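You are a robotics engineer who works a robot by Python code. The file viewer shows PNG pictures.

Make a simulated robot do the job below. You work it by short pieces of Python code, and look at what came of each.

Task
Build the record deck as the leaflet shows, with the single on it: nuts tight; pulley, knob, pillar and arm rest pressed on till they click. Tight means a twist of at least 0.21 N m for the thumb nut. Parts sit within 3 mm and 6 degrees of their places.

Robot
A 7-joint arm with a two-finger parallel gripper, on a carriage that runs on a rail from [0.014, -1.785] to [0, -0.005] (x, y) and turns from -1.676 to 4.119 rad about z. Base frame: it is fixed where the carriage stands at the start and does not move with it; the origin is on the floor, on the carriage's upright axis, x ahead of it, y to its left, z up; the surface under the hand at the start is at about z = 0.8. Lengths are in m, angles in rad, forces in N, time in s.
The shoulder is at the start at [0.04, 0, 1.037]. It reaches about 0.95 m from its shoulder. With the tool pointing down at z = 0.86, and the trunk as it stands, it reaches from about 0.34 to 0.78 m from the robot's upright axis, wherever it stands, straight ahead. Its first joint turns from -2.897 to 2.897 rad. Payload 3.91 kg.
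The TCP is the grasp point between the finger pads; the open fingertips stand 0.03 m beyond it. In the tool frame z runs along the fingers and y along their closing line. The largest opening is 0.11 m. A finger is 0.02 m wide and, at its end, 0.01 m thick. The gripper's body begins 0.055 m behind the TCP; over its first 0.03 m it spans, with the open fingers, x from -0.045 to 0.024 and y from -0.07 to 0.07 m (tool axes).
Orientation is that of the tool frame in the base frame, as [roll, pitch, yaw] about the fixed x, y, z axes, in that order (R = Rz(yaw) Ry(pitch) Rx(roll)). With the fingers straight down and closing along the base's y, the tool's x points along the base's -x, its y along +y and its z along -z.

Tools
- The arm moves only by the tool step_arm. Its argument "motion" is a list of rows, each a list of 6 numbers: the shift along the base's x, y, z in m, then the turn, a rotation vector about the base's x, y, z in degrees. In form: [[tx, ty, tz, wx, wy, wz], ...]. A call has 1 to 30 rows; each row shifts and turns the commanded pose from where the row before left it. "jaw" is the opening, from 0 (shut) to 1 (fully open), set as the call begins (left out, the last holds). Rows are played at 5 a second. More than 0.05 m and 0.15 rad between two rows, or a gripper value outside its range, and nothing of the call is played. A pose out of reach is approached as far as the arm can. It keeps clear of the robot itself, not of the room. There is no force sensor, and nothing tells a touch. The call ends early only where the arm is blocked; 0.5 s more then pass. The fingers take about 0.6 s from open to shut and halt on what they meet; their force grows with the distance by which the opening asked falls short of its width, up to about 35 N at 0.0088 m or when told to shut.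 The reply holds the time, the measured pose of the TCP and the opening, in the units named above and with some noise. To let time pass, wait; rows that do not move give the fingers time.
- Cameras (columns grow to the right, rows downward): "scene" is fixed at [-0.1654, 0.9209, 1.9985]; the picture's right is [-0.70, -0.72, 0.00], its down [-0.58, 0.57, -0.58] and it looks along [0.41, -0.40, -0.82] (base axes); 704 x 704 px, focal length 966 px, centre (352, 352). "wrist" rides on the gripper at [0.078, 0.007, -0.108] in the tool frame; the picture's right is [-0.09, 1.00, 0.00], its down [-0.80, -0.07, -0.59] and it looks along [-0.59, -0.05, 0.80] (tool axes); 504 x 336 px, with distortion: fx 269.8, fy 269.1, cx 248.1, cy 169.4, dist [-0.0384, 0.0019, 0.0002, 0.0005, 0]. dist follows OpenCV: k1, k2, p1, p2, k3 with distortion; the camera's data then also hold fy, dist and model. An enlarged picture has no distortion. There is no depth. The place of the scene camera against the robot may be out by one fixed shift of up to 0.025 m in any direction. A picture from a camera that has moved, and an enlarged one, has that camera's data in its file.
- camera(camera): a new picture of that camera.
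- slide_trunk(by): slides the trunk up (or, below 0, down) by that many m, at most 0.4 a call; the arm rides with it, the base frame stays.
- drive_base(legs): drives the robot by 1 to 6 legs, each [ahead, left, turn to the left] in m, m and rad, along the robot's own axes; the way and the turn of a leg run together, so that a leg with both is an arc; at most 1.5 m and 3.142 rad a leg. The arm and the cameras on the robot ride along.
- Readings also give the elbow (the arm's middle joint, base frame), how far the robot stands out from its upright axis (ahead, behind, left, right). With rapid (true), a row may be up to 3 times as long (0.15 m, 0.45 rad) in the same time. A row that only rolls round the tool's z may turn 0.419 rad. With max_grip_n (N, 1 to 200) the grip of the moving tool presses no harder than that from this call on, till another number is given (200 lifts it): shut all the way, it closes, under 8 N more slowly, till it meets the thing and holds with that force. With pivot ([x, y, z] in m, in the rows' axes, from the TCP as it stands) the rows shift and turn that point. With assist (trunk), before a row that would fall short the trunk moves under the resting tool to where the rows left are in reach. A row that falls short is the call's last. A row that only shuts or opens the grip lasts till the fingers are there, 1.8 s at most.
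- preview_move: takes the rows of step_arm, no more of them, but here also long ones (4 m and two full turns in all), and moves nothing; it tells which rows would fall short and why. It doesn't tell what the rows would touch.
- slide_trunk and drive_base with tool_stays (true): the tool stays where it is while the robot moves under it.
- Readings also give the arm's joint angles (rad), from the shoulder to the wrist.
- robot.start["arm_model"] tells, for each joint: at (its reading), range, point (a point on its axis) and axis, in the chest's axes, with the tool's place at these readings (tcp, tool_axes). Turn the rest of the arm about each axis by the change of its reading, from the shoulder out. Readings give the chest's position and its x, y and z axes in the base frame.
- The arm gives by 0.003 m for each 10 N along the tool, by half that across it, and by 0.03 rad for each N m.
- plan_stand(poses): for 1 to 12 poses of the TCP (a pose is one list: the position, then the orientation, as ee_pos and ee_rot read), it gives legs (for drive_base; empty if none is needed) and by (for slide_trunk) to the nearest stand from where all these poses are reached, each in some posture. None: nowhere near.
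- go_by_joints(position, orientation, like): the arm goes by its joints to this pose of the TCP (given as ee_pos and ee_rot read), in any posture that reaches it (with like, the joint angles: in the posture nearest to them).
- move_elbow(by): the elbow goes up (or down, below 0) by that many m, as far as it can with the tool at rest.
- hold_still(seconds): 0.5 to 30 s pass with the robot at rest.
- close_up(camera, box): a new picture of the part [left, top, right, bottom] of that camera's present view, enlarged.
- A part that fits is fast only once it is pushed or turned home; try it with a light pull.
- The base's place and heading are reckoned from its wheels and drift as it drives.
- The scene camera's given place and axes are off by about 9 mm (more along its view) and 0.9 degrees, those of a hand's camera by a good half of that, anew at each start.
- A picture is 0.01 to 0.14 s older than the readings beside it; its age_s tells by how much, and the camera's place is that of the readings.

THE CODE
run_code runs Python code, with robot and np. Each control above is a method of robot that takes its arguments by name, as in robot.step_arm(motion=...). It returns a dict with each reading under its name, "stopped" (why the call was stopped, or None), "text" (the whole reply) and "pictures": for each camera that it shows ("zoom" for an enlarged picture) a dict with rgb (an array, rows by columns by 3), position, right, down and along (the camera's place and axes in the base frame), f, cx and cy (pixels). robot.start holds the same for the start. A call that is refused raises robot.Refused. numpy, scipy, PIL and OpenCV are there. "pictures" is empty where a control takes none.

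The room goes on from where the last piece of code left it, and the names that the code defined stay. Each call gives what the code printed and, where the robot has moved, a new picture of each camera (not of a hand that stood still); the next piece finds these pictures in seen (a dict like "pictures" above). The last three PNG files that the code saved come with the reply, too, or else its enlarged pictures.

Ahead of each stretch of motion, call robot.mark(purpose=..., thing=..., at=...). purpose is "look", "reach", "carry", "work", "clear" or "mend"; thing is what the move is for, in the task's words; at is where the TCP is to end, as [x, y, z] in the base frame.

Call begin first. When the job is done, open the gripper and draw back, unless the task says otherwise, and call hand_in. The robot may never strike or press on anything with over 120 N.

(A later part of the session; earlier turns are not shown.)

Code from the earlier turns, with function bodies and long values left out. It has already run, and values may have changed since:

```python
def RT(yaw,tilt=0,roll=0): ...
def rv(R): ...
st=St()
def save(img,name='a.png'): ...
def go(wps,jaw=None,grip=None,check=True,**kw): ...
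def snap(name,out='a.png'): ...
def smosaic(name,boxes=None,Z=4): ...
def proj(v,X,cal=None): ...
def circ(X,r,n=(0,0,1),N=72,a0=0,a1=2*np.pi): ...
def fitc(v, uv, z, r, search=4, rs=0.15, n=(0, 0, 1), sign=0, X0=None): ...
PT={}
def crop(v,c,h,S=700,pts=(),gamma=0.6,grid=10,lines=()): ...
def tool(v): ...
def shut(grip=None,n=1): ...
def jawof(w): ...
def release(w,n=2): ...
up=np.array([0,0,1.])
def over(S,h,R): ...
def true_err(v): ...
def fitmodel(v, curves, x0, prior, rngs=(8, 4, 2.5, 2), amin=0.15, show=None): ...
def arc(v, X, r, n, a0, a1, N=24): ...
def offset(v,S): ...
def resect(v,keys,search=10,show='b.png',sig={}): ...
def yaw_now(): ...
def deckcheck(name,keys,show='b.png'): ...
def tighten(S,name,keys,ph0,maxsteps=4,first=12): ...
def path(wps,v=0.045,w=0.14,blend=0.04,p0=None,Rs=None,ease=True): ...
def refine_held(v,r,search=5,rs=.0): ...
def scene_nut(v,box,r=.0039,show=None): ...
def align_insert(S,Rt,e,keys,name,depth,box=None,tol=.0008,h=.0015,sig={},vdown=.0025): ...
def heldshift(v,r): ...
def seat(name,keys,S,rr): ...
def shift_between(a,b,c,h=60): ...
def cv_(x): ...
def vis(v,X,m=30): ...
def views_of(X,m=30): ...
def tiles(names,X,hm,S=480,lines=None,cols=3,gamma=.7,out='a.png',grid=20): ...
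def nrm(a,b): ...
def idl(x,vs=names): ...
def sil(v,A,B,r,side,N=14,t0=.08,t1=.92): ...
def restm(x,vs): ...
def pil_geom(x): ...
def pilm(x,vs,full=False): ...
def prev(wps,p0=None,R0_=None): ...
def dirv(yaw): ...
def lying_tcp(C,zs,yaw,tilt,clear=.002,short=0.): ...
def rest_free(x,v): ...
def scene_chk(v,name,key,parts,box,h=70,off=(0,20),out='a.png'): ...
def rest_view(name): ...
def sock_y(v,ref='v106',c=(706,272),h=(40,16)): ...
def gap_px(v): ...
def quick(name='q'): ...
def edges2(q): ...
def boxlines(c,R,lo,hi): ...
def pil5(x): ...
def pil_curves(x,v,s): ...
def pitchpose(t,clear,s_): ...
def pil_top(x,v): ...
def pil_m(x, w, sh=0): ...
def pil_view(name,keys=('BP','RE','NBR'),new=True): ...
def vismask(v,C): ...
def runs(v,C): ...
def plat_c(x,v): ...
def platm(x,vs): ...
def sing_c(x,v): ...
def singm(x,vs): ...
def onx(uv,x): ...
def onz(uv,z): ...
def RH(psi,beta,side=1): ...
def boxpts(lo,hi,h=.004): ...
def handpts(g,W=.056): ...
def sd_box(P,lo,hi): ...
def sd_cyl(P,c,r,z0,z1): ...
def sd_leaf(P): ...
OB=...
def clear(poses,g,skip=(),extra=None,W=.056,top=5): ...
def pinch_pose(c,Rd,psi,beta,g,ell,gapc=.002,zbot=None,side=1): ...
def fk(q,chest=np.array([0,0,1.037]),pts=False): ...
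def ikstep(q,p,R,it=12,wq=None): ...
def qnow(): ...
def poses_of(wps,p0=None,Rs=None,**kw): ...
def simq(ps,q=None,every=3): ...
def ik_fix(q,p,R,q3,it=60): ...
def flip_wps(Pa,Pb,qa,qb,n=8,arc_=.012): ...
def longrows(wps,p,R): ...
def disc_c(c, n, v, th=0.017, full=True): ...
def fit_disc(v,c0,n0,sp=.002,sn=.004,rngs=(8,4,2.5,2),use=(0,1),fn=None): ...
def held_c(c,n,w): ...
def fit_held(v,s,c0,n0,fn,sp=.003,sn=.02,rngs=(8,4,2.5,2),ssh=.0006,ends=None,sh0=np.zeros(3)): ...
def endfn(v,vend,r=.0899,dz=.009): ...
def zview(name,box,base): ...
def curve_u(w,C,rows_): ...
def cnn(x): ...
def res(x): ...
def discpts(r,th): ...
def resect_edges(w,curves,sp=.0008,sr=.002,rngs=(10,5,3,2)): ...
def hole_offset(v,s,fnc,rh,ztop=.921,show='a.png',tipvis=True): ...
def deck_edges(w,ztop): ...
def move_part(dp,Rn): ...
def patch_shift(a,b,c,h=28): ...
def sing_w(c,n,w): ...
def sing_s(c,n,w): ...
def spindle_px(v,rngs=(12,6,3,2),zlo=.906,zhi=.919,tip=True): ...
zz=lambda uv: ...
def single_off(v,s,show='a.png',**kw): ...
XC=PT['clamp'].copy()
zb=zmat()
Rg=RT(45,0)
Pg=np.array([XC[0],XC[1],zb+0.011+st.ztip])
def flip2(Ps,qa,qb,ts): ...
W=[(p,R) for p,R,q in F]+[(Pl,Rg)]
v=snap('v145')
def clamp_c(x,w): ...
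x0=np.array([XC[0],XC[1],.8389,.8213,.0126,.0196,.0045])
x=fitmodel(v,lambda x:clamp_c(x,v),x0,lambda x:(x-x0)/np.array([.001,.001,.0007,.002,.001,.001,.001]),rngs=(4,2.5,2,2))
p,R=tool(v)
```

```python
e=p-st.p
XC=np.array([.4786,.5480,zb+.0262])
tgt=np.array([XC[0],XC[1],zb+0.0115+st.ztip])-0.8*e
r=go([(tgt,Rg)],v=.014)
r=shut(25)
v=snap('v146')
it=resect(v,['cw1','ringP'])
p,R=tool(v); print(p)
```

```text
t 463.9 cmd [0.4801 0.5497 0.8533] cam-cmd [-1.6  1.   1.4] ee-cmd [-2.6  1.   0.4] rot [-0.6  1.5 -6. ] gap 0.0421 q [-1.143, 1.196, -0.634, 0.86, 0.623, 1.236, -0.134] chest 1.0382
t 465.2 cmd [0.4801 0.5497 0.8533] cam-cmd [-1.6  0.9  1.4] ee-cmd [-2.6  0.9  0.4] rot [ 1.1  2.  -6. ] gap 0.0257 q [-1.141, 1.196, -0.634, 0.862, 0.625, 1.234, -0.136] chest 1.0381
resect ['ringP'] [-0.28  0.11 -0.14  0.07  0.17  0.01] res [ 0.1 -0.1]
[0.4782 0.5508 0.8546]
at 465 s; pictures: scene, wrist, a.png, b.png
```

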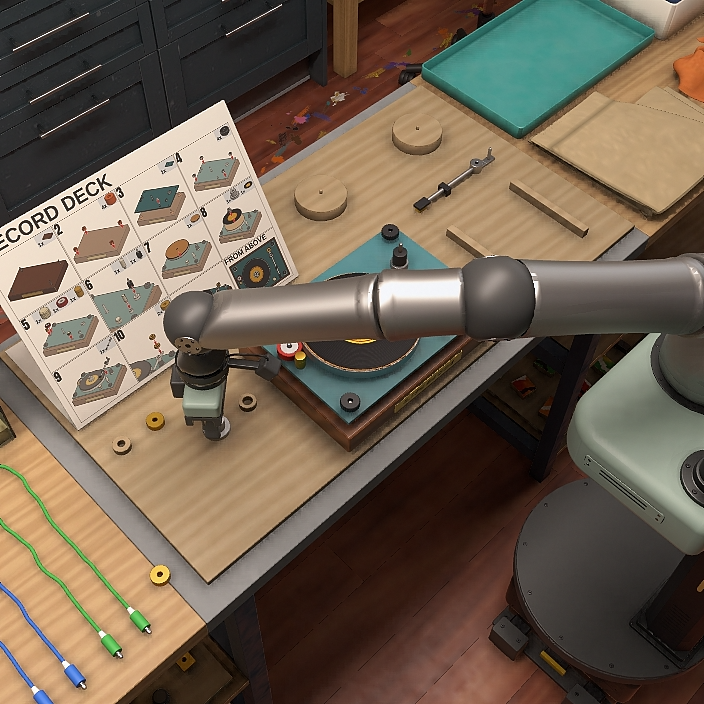

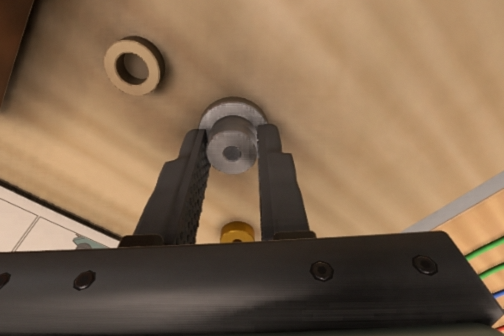

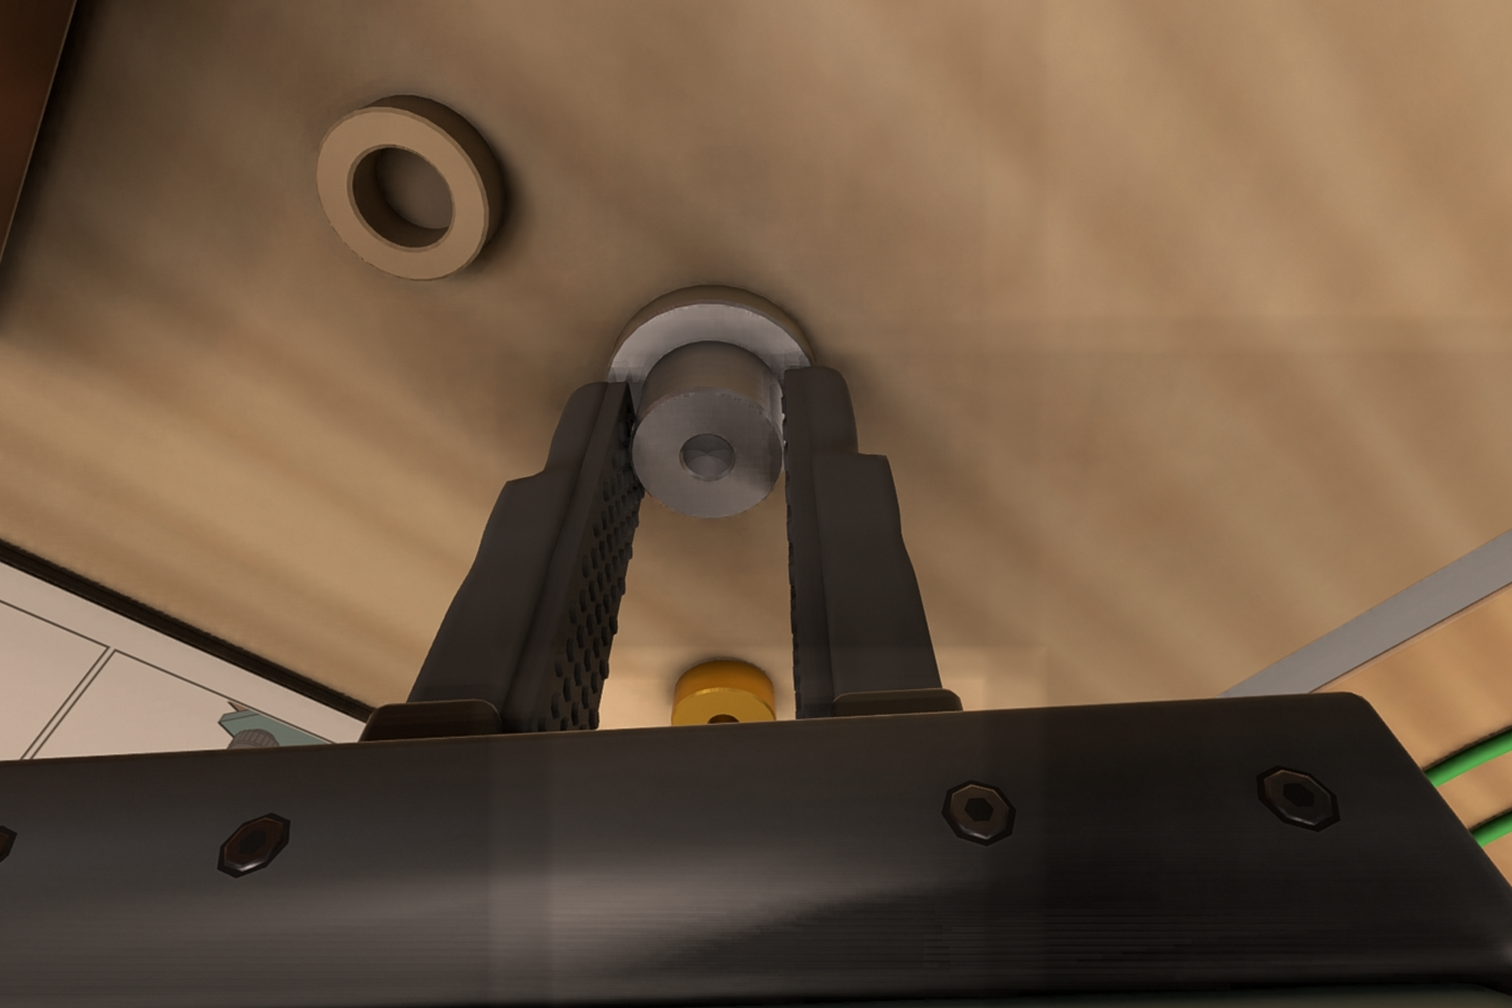

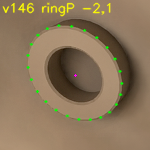

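```python
def clamp_h(x,w):
    c=np.array([x[0],x[1],0]); dz=x[2]
    return [circ(c+(zb+.0262+dz)*up,.0046),circ(c+(zb+.0262+dz)*up,.0123),arc(w,c+(zb+.008+dz)*up,.0193,up,-55,55),arc(w,c+(zb+dz)*up,.0193,up,-50,50),arc(w,c+(zb+.008+dz)*up,.0126,up,-55,55)]
x0=np.array([XC[0]-.001,XC[1]+.001,0])
x=fitmodel(v,lambda x:clamp_h(x,v),x0,lambda x:(x-x0)/np.array([.002,.002,.0004]),rngs=(8,4,2.5,2,2)); print(np.round(x,4))
save(crop(v,proj(v,XC-.01*up),140,S=700,lines=[proj(v,c) for c in clamp_h(x,v)]),'a.png')
p,R=tool(v)
st.H=R.T@(np.array([x[0],x[1],zb+.0262+x[2]])-p); st.n=R.T@up; st.HB=st.H-.0262*st.n; st.huv=proj(v,p+R@st.H); print(st.H,st.HB,st.n)
S=PT['Dspindle'].copy(); S[2]=.921; print(S)
Rt=RT(10,0)
Pt=over(S,.005,Rt); P1=st.p+np.array([0,0,.06]); P2=np.array([.47,.50,Pt[2]+.022]); P3=Pt+np.array([.003,.012,.02])
W=[(P1,st.R),(P2,RT(36,0)),(P3,Rt),(Pt,Rt,.012)]
ps=poses_of(W); print(len(ps))
part=np.vstack([circ(st.HB,.0195,st.n),circ(st.HB+.008*st.n,.0195,st.n)])
print(clear(ps,.026,skip=('clamp',),extra=part,top=8)); simq(ps)
```

```text
edge med px 0.46 inl 0.83 sd [0.06 0.04 0.11]
[0.4772 0.5494 0.0009]
[ 0.0017 -0.0003  0.0142] [ 0.0017 -0.0004  0.0404] [ 0.0007  0.0024 -1.    ]
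[0.4302 0.3138 0.921 ]
12
part/spindle 15.8@10, f-/spindle 19.5@11, f+/spindle 20.1@11, part/platter 21.0@11, part/board 22.0@0, f+/platter 33.6@11, f-/platter 33.6@11, part/table 33.8@0
0 [0.48  0.55  0.876] [-1.14  1.17 -0.64  0.85  0.61  1.27 -0.14] dq 0.04 err 0.0 elbow [0.21 0.32 1.16]
3 [0.469 0.497 0.979] [-1.21  0.92 -0.72  1.09  0.58  1.32 -0.07] dq 0.13 err 0.0 elbow [0.18 0.29 1.24]
6 [0.445 0.378 0.987] [-1.32  0.69 -0.86  1.58  0.56  1.14  0.03] dq 0.14 err 0.0 elbow [0.13 0.25 1.31]
9 [0.433 0.319 0.973] [-1.35  0.61 -0.92  1.78  0.56  1.03  0.05] dq 0.03 err 0.0 elbow [0.12 0.23 1.33]
11 [0.432 0.314 0.966] [-1.35  0.61 -0.91  1.8   0.57  1.01  0.04] dq 0.01 err 0.0 elbow [0.12 0.23 1.33]
at 465 s; pictures: a.png
```

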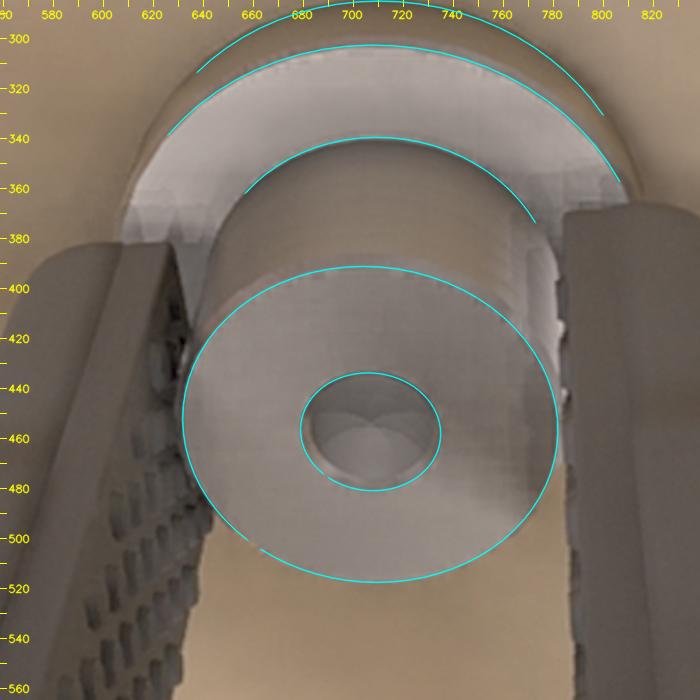

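```python
robot.mark(purpose='carry',thing='clamp',at=[float(a) for a in over(S,-.0164,Rt)])
r=go(W)
v=snap('v147')
it=resect(v,['PU','RE','PI','DpinI','NBL','NBR'])
d=offset(v,S); e=true_err(v)
p,R=tool(v); f=fitc(v,None,None,.0046,X0=p+R@st.H,n=R@st.n,search=6,rs=0); print(f['uv']-st.huv)
```

```text
t 468.0 cmd [0.4318 0.3145 0.9664] cam-cmd [-1.1 -0.1 -0.5] ee-cmd [-2.1  0.3  0.4] rot [ 3.1 -2.9 -6.2] gap 0.0257 q [-1.365, 0.614, -0.925, 1.805, 0.574, 1.012, 0.044] chest 1.0362
resect ['PU', 'PI', 'DpinI', 'NBL', 'NBR'] [-0.68  0.2   0.81 -0.78 -0.57  1.77] res [-0.  -0.4  0.5 -0.1 -0.3 -0.8  0.7  3.3 -0.8  1.9]
part - target mm [-1.57  0.21  5.33]
true-cmd mm [-1.57  0.21  0.33]
[0.0749 0.6074]
at 468 s; pictures: scene, wrist, a.png, b.png
```

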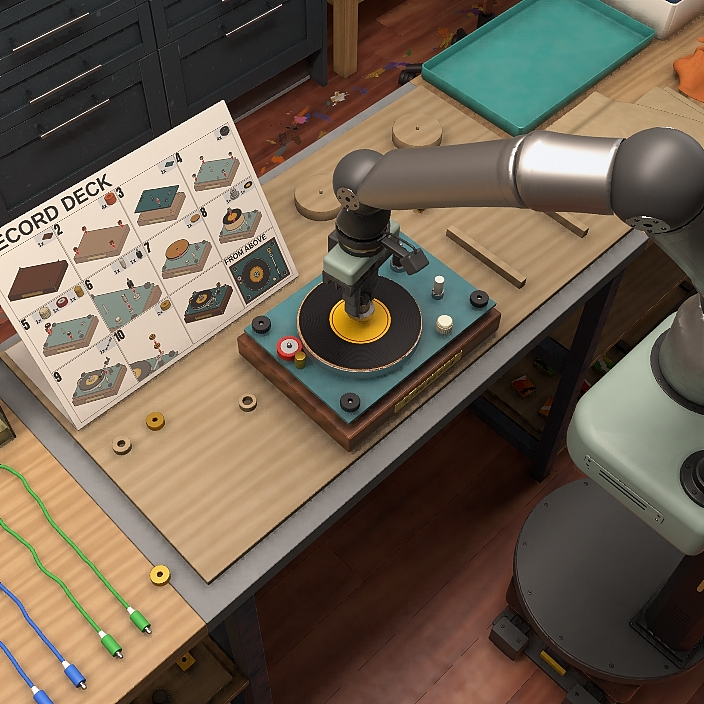

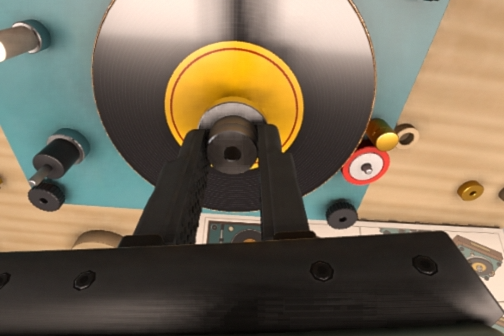

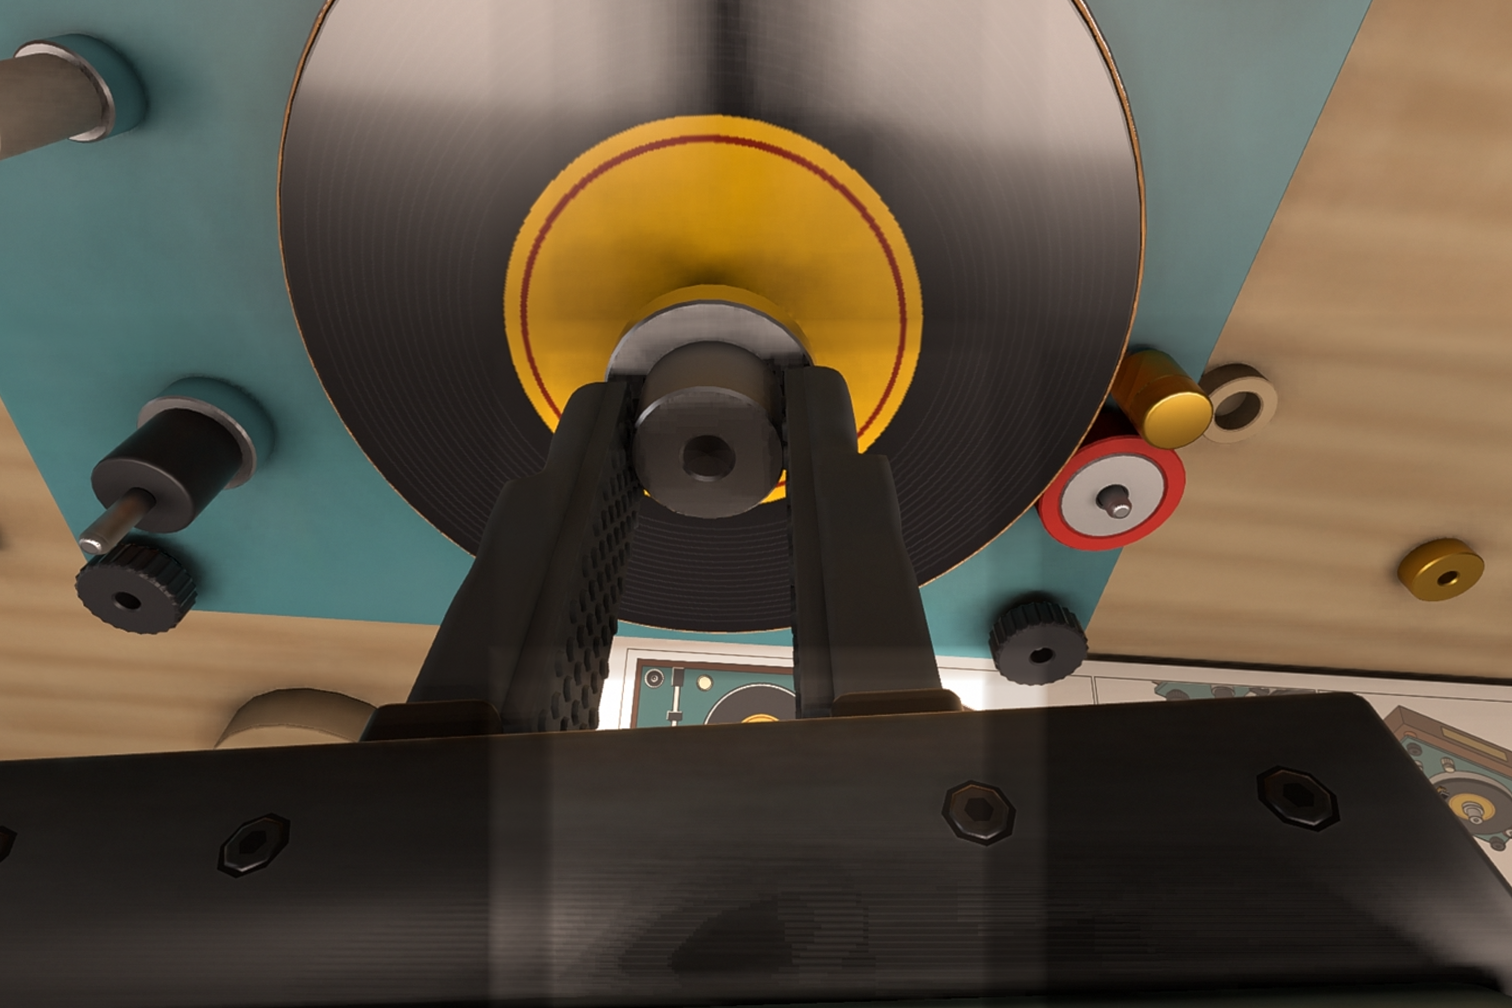

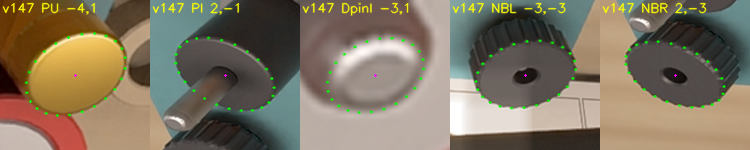

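```python
def lab_c(x,w):
    c=np.array([x[0],x[1],x[2]])
    return [arc(w,c,x[3],up,-105,105,40),arc(w,c,.0875,up,60,140,20),arc(w,c,.0875,up,-140,-60,20)]
x0=np.array([S[0],S[1],.9046,.0438])
x=fitmodel(v,lambda x:lab_c(x,v)[:1],x0,lambda x:(x-x0)/np.array([.002,.002,.0002,.001]),rngs=(6,3,2.5,2)); print('label centre - S',np.round((x[:2]-S[:2])*1e3,2),x[2:])
s,sh=scene_chk(v,'s147','PU',[(.0195,0,.008)],(275,215),h=110,off=(0,10))
f=fitc(s,None,None,.0438,X0=[S[0],S[1],.9046],search=5,rs=.02); print('scene label',f['uv']-proj(s,np.array([S[0],S[1],.9046])))
```

```text
edge med px 0.24 inl 1.0 sd [0.11 0.03 0.2  0.06]
label centre - S [-0.23 -0.62] [0.9046 0.0441]
scene shift at PU [ 0.21 -1.11]
scene label [ 1.9392 -0.9816]
at 468 s; pictures: a.png
```

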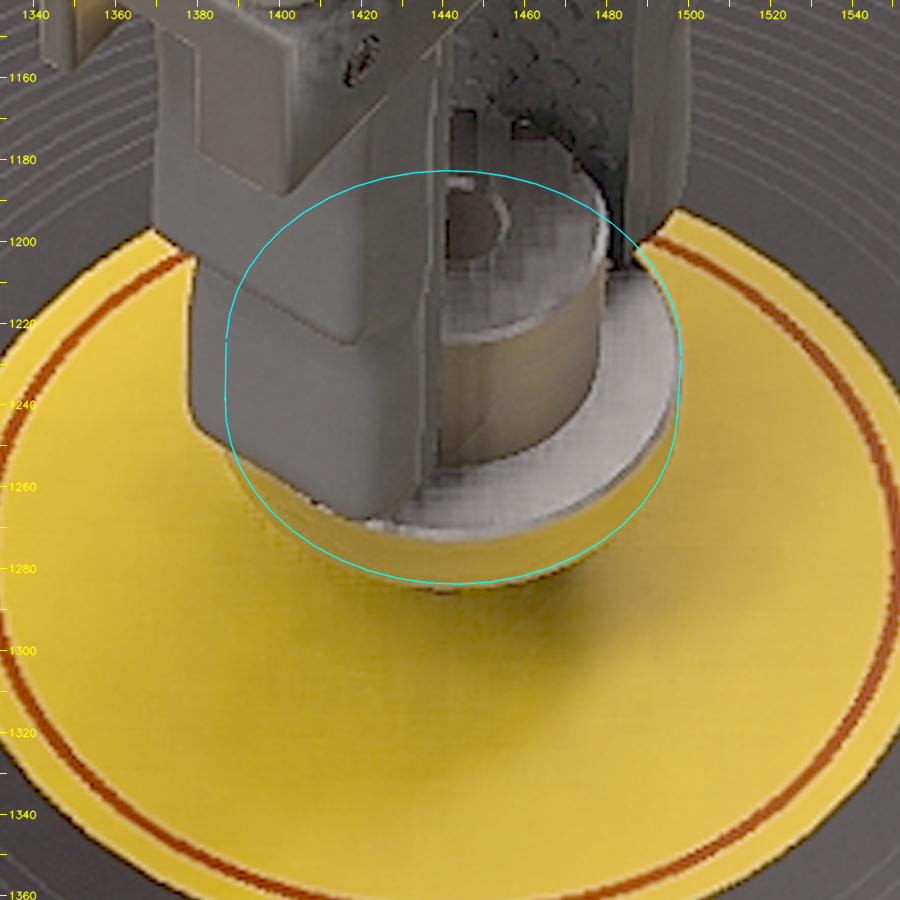

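```python
r=go([(over(S,.0012,Rt)-0.8*e,Rt)],v=.005)
v=snap('v148',None)
it=resect(v,['PU','PI','DpinI','NBL','NBR'],sig={'NBL':1.5,'NBR':1.5})
d=offset(v,S); e=true_err(v)
x0=np.array([S[0],S[1],.9046,.0441])
x=fitmodel(v,lambda x:lab_c(x,v)[:1],x0,lambda x:(x-x0)/np.array([.002,.002,.0002,.001]),rngs=(6,3,2.5,2)); print('label centre - S',np.round((x[:2]-S[:2])*1e3,2),x[2:])
```

```text
t 468.5 cmd [0.4331 0.3143 0.9623] cam-cmd [-1.4 -0.2  0.9] ee-cmd [-2.4 -0.   0.7] rot [ 2.2 -1.4 -5.9] gap 0.0257 q [-1.358, 0.62, -0.918, 1.806, 0.578, 1.005, 0.038] chest 1.0362
resect ['PU', 'PI', 'DpinI', 'NBL', 'NBR'] [-0.62  0.09 -0.24 -0.6   0.03  1.25] res [ 0.  -0.4  0.3  0.1 -0.3 -0.7  0.5  2.2 -0.6  1.4]
part - target mm [-0.71 -0.22  1.61]
true-cmd mm [-1.96 -0.05  0.67]
edge med px 0.25 inl 1.0 sd [0.11 0.03 0.2  0.07]
label centre - S [-0.19 -0.6 ] [0.9046 0.0441]
at 469 s; pictures: scene, wrist, b.png
```

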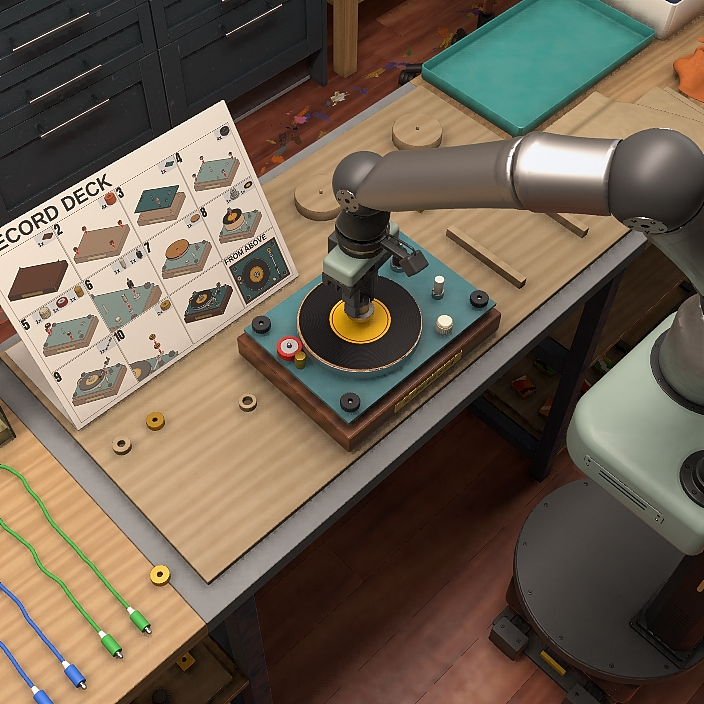

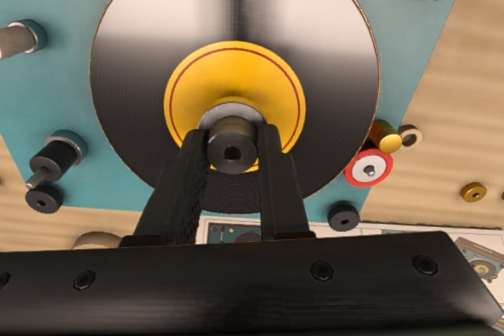

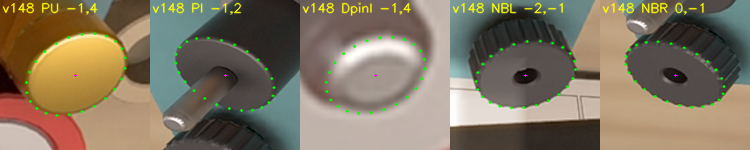

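```python
r=go([(st.p+np.array([.0005,.0001,-.0012]),Rt),(st.p+np.array([.0005,.0001,-.0066]),Rt)],v=.0025,blend=.0005)
v=snap('v149',None)
it=resect(v,['PU','PI','DpinI','NBL','NBR'],sig={'NBL':1.5,'NBR':1.5},show=None)
d=offset(v,S); e=true_err(v)
p,R=tool(v); f=fitc(v,None,None,.0046,X0=p+R@st.H,n=R@st.n,search=6,rs=0); print(f['uv']-st.huv)
```

```text
t 469.7 cmd [0.4336 0.3144 0.9557] cam-cmd [-0.1  0.2  0.3] ee-cmd [-3.5 -0.8  0.9] rot [-1.8 -2.1 -7.1] gap 0.0257 q [-1.349, 0.632, -0.909, 1.806, 0.585, 0.998, 0.035] chest 1.0362
resect ['PU', 'PI', 'DpinI', 'NBL', 'NBR'] [-1.6  -0.09  0.29 -1.15 -0.2   1.3 ] res [ 0.1 -0.3  0.   0.2 -0.3 -0.8  0.5  2.4 -0.3  1.2]
part - target mm [ 0.15 -0.06 -5.01]
true-cmd mm [-1.6   0.01  0.65]
[-0.1915  0.5077]
at 470 s; pictures: scene, wrist, 2397_zoom.png, 2398_zoom.png, 2399_zoom.png
```

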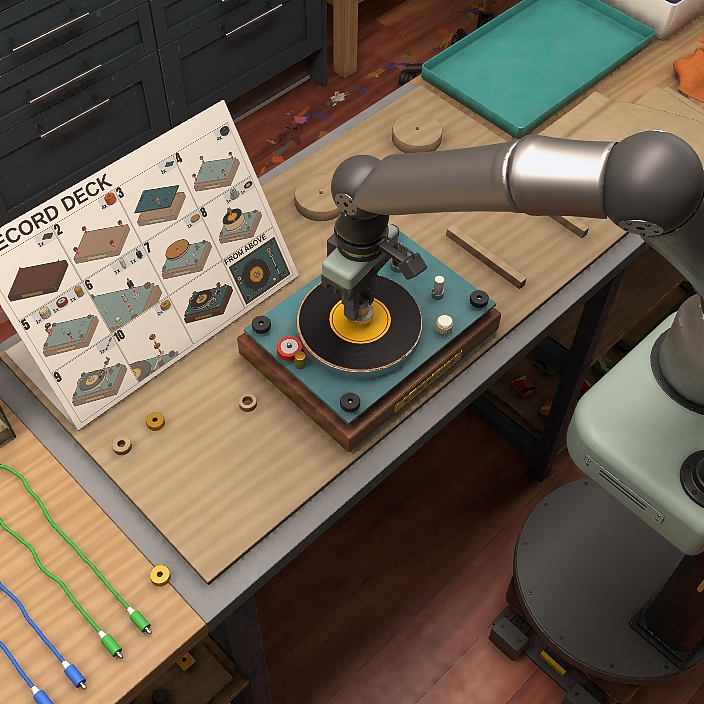

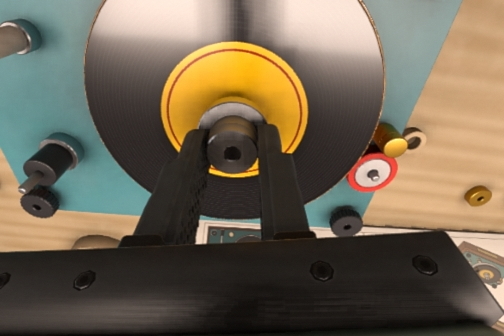

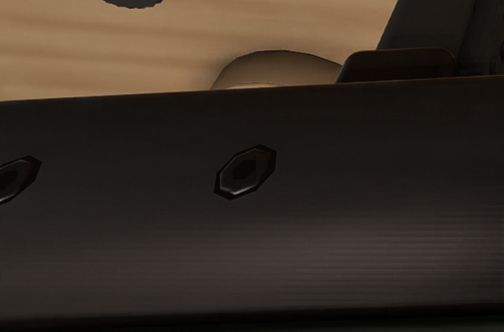

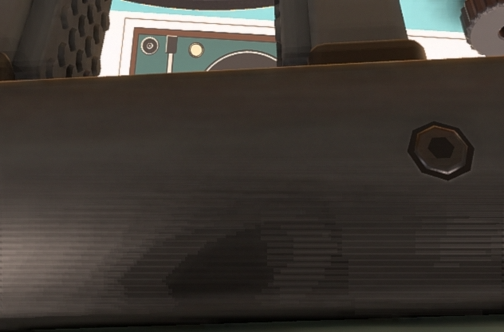

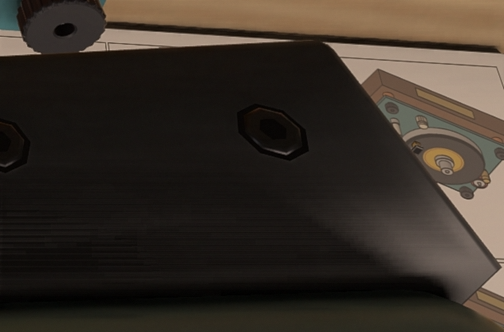

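```python
r=go([(st.p+np.array([0,0,-.0122]),Rt)],v=.004)
v=snap('v150',None)
it=resect(v,['PU','PI','DpinI','NBL','NBR'],sig={'NBL':1.5,'NBR':1.5},show=None)
d=offset(v,np.array([S[0],S[1],.9046])); e=true_err(v)
p,R=tool(v); f=fitc(v,None,None,.0046,X0=p+R@st.H,n=R@st.n,search=6,rs=0); print(f['uv']-st.huv)
s,sh=scene_chk(v,'s150','PU',[(.0195,0,.008)],(275,215),h=110,off=(0,10))
```

```text
t 470.9 cmd [0.4336 0.3144 0.9435] cam-cmd [-1.7 -0.8  2.3] ee-cmd [-2.4 -0.3  2.2] rot [ 1.7 -4.2 -5.5] gap 0.0257 q [-1.337, 0.642, -0.89, 1.819, 0.6, 0.972, 0.021] chest 1.0363
resect ['PU', 'PI', 'DpinI', 'NBR'] [-0.39  0.65 -0.09 -0.41  0.09  2.28] res [ 0.3 -0.   0.2  0.1 -0.2 -0.7 -0.4  1.4]
part - target mm [-0.18  0.01  0.76]
true-cmd mm [-1.94  0.08  2.23]
[-0.2012  0.6184]
scene shift at PU [ 0.2  -1.12]
at 471 s; pictures: scene, wrist, a.png
```

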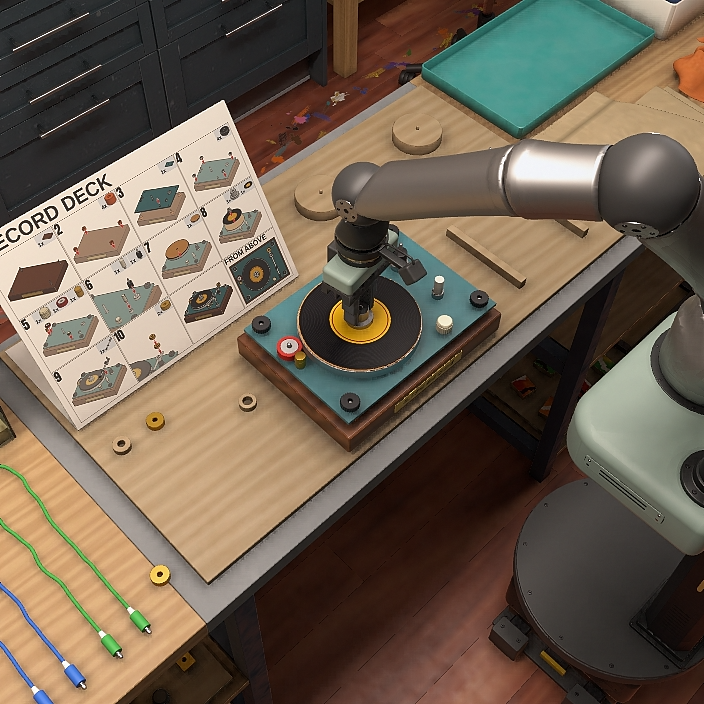

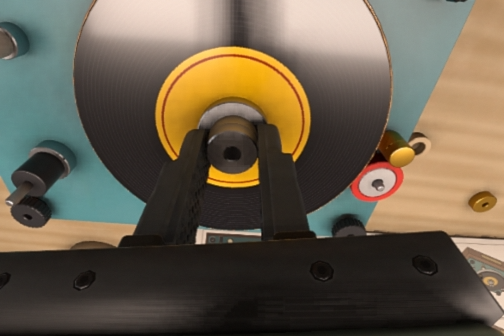

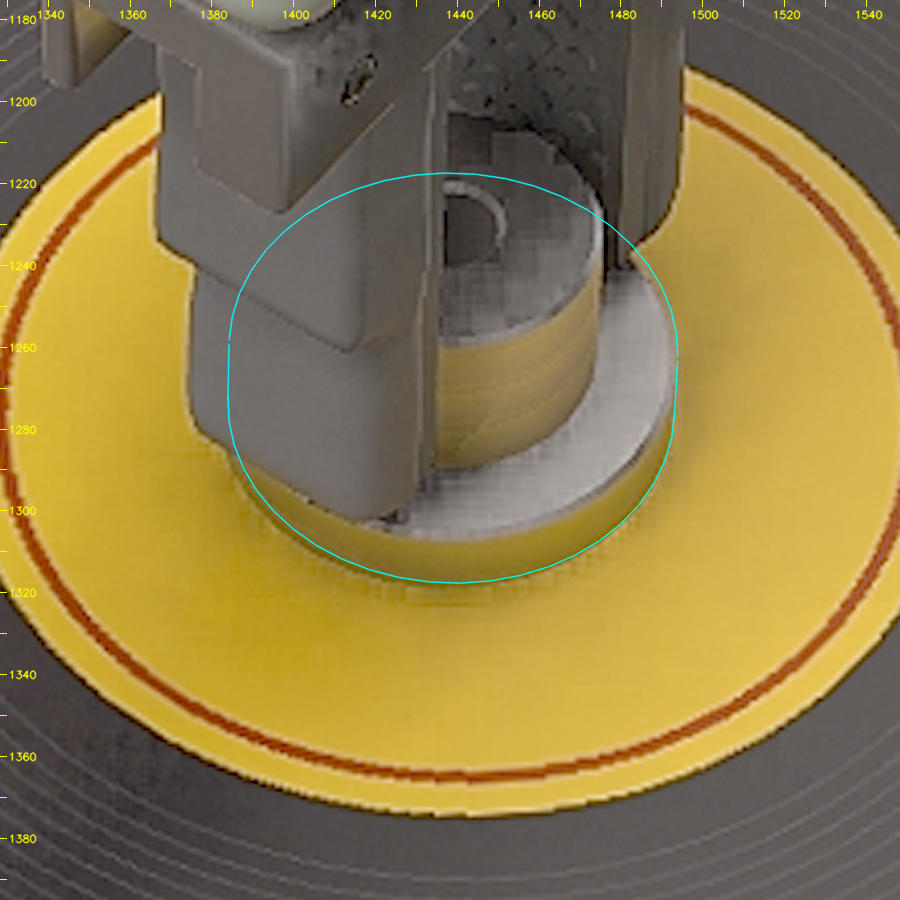

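```python
OB['clamp']=(sd_cyl,np.array([.4302,.3138]),.0128,.9,.9312); OB['flange']=(sd_cyl,np.array([.4302,.3138]),.0198,.9,.913)
Rg=RT(-90,0); G=np.array([.5778,-.0915,zb+.003+st.ztip]); Pl=G+.036*up
W=[(st.p+np.array([0,0,.05]),st.R),(np.array([.53,.10,.995]),RT(-45)),(Pl+np.array([-.003,.01,.045]),Rg),(Pl,Rg,.02)]
ps=poses_of(W); print(len(ps)); print(clear(ps,.038,top=8)); simq(ps)
print(robot.preview_move(motion=path(W))['text'])
```

```text
18
f-/clamp 10.0@0, f+/clamp 10.1@0, f-/spindle 23.4@0, f+/spindle 23.6@0, f+/arm_hub 23.7@17, f-/arm_hub 23.8@17, f+/flange 26.1@0, f-/flange 26.1@0
0 [0.434 0.314 0.967] [-1.35  0.62 -0.91  1.79  0.57  1.02  0.04] dq 0.05 err 0.0 elbow [0.12 0.23 1.33]
3 [0.47  0.234 0.994] [-1.27  0.59 -1.04  1.82  0.58  1.08  0.2 ] dq 0.05 err 0.0 elbow [0.14 0.21 1.34]
6 [0.509 0.146 0.995] [-1.12  0.64 -1.12  1.81  0.65  1.11  0.35] dq 0.06 err 0.0 elbow [0.18 0.2  1.33]
9 [0.541 0.056 0.978] [-0.92  0.74 -1.16  1.78  0.74  1.14  0.49] dq 0.07 err 0.0 elbow [0.23 0.19 1.31]
12 [ 0.563 -0.036  0.943] [-0.7   0.86 -1.15  1.74  0.86  1.15  0.65] dq 0.07 err 0.0 elbow [0.29 0.17 1.27]
15 [ 0.577 -0.088  0.894] [-0.55  0.97 -1.1   1.69  0.96  1.12  0.72] dq 0.03 err 0.0 elbow [0.33 0.14 1.24]
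17 [ 0.578 -0.092  0.88 ] [-0.54  0.99 -1.09  1.69  0.98  1.1   0.71] dq 0.01 err 0.0 elbow [0.34 0.14 1.23]
every row is in reach
at 471 s; pictures: scene, wrist
```

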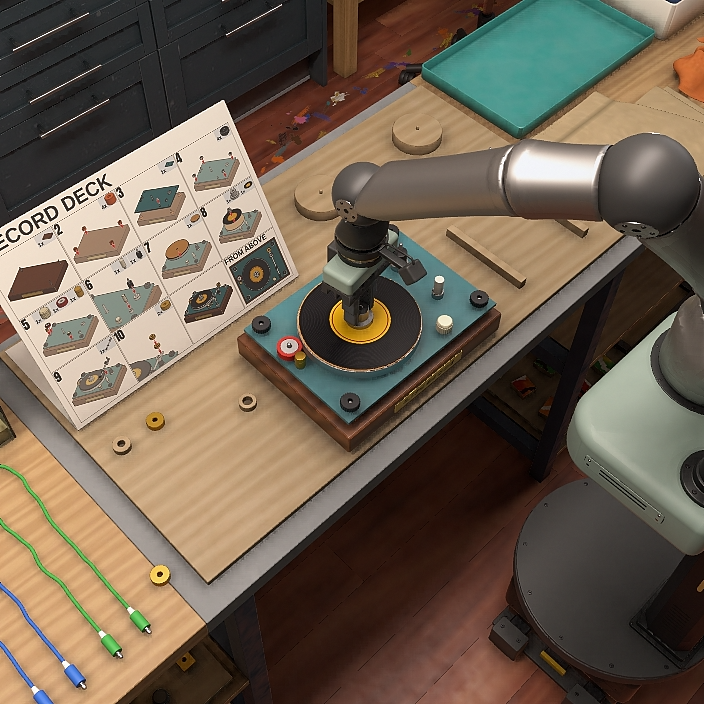

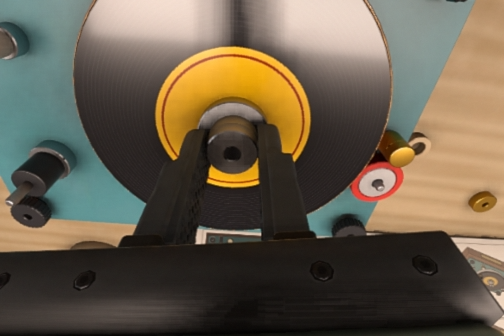

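```python
robot.mark(purpose='clear',thing='clamp',at=[float(a) for a in W[0][0]])
r=release(.038); print(r['finger_gap'])
robot.mark(purpose='reach',thing='tonearm',at=[float(a) for a in G])
r=go(W)
v=snap('v151')
s=smosaic('s151',[(275,215),(400,110)])
save(np.hstack([crop(s,proj(s,np.array([.4302,.3138,.915])),130,S=700,lines=[proj(s,circ(np.array([.4302,.3138,.9306]),.0125)),proj(s,arc(s,np.array([.4302,.3138,.9046]),.0195,up,-90,90))]),crop(s,proj(s,np.array([.4355,.1855,.91])),170,S=700)]),'b.png')
```

```text
0.0375
t 475.4 cmd [ 0.5778 -0.0915  0.88  ] cam-cmd [-0.9 -1.3  0.9] ee-cmd [-4.   0.   0.1] rot [-1.6 -1.1 -7. ] gap 0.0375 q [-0.539, 0.984, -1.082, 1.703, 0.974, 1.089, 0.714] chest 1.0365
at 475 s; pictures: scene, wrist, a.png, b.png
```

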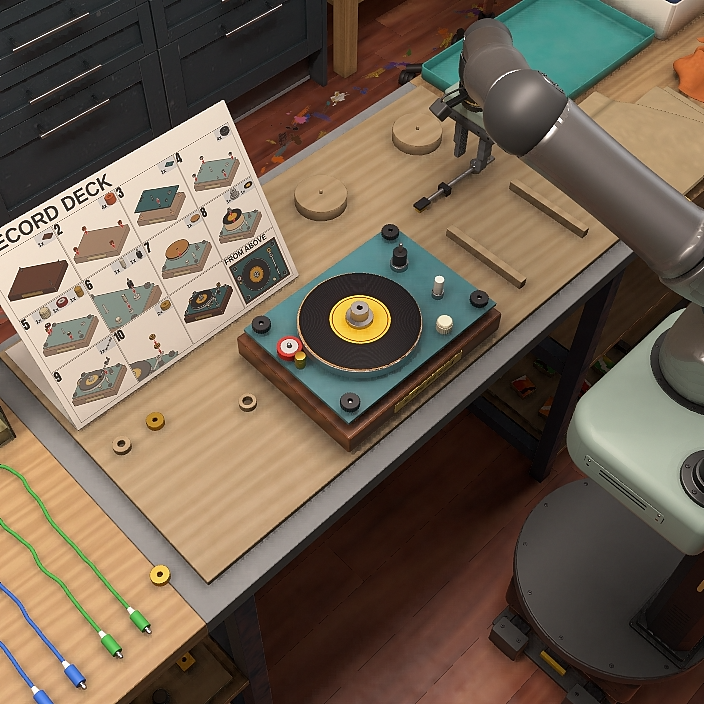

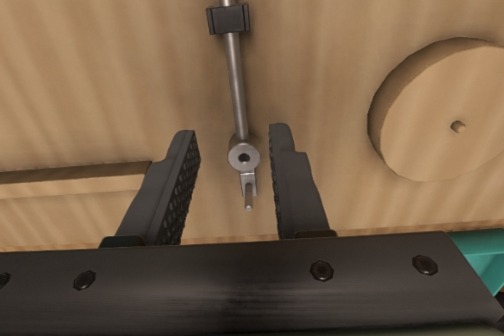

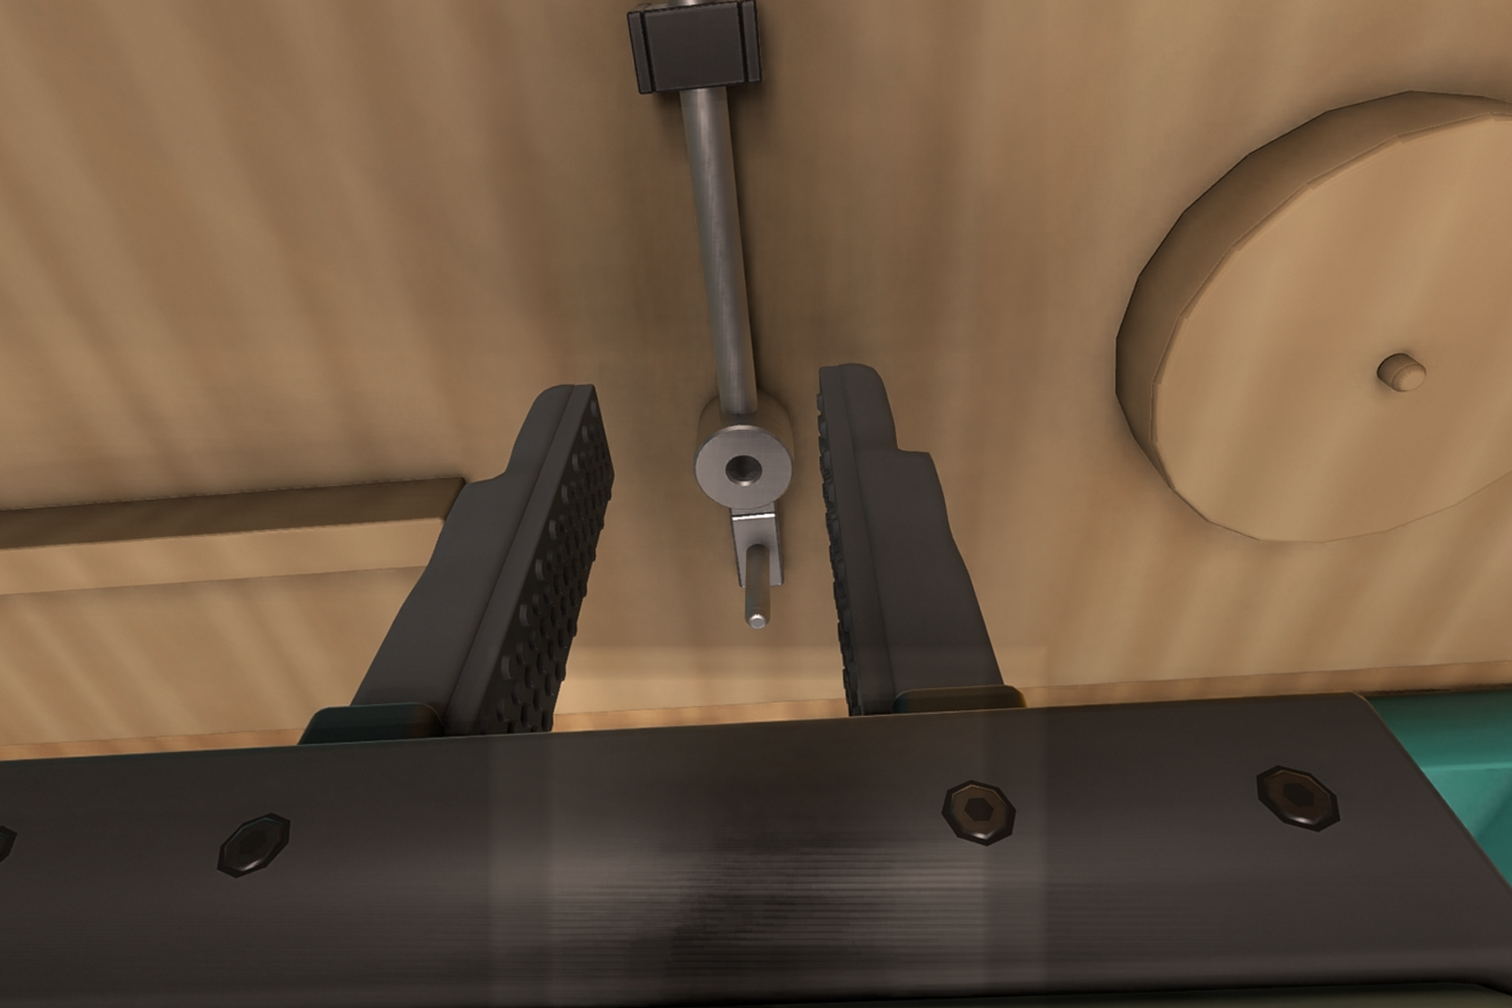

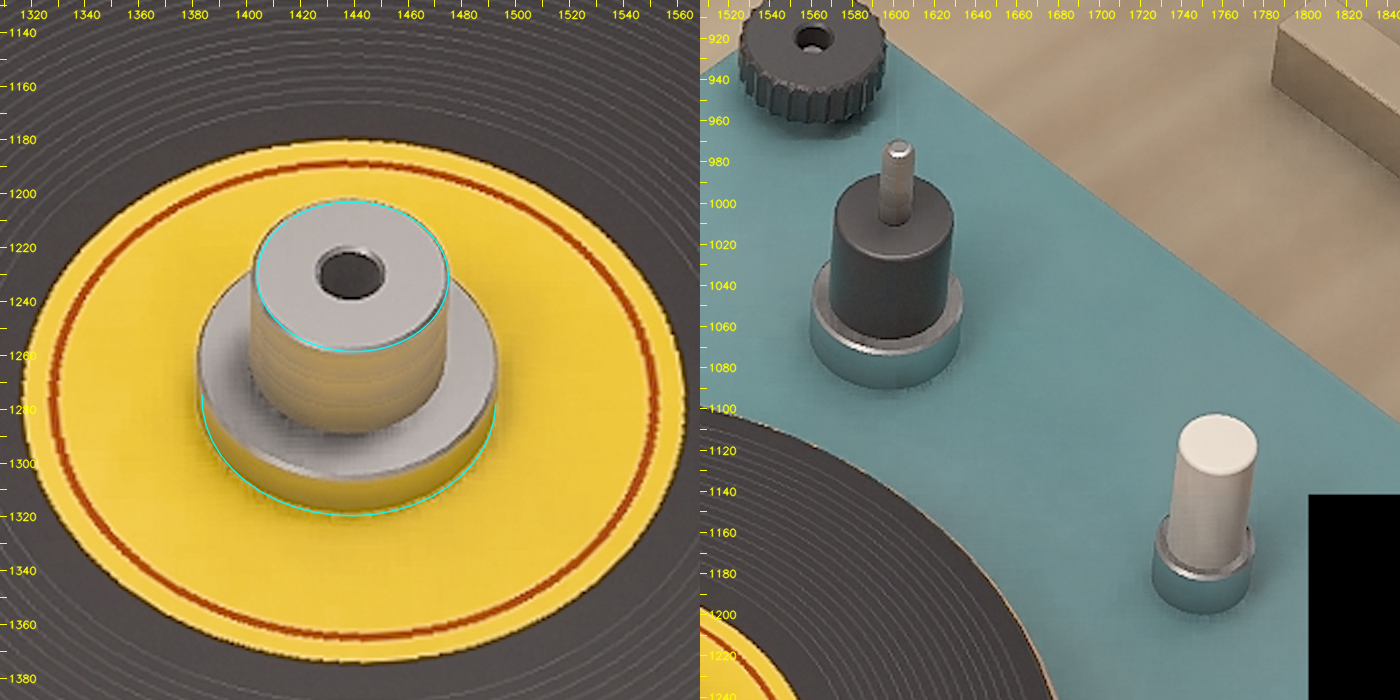

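```python
a=robot.close_up(camera='scene',box=[405,165,475,225])['pictures']['zoom']['rgb']
a=(255*(a/255.)**.55).astype(np.uint8); save(a,'a.png')
save(np.hstack([crop(v,(695,70),90,S=700,gamma=.5),crop(v,(748,510),130,S=700)]),'b.png')
```

```text
at 475 s; pictures: a.png, b.png
```

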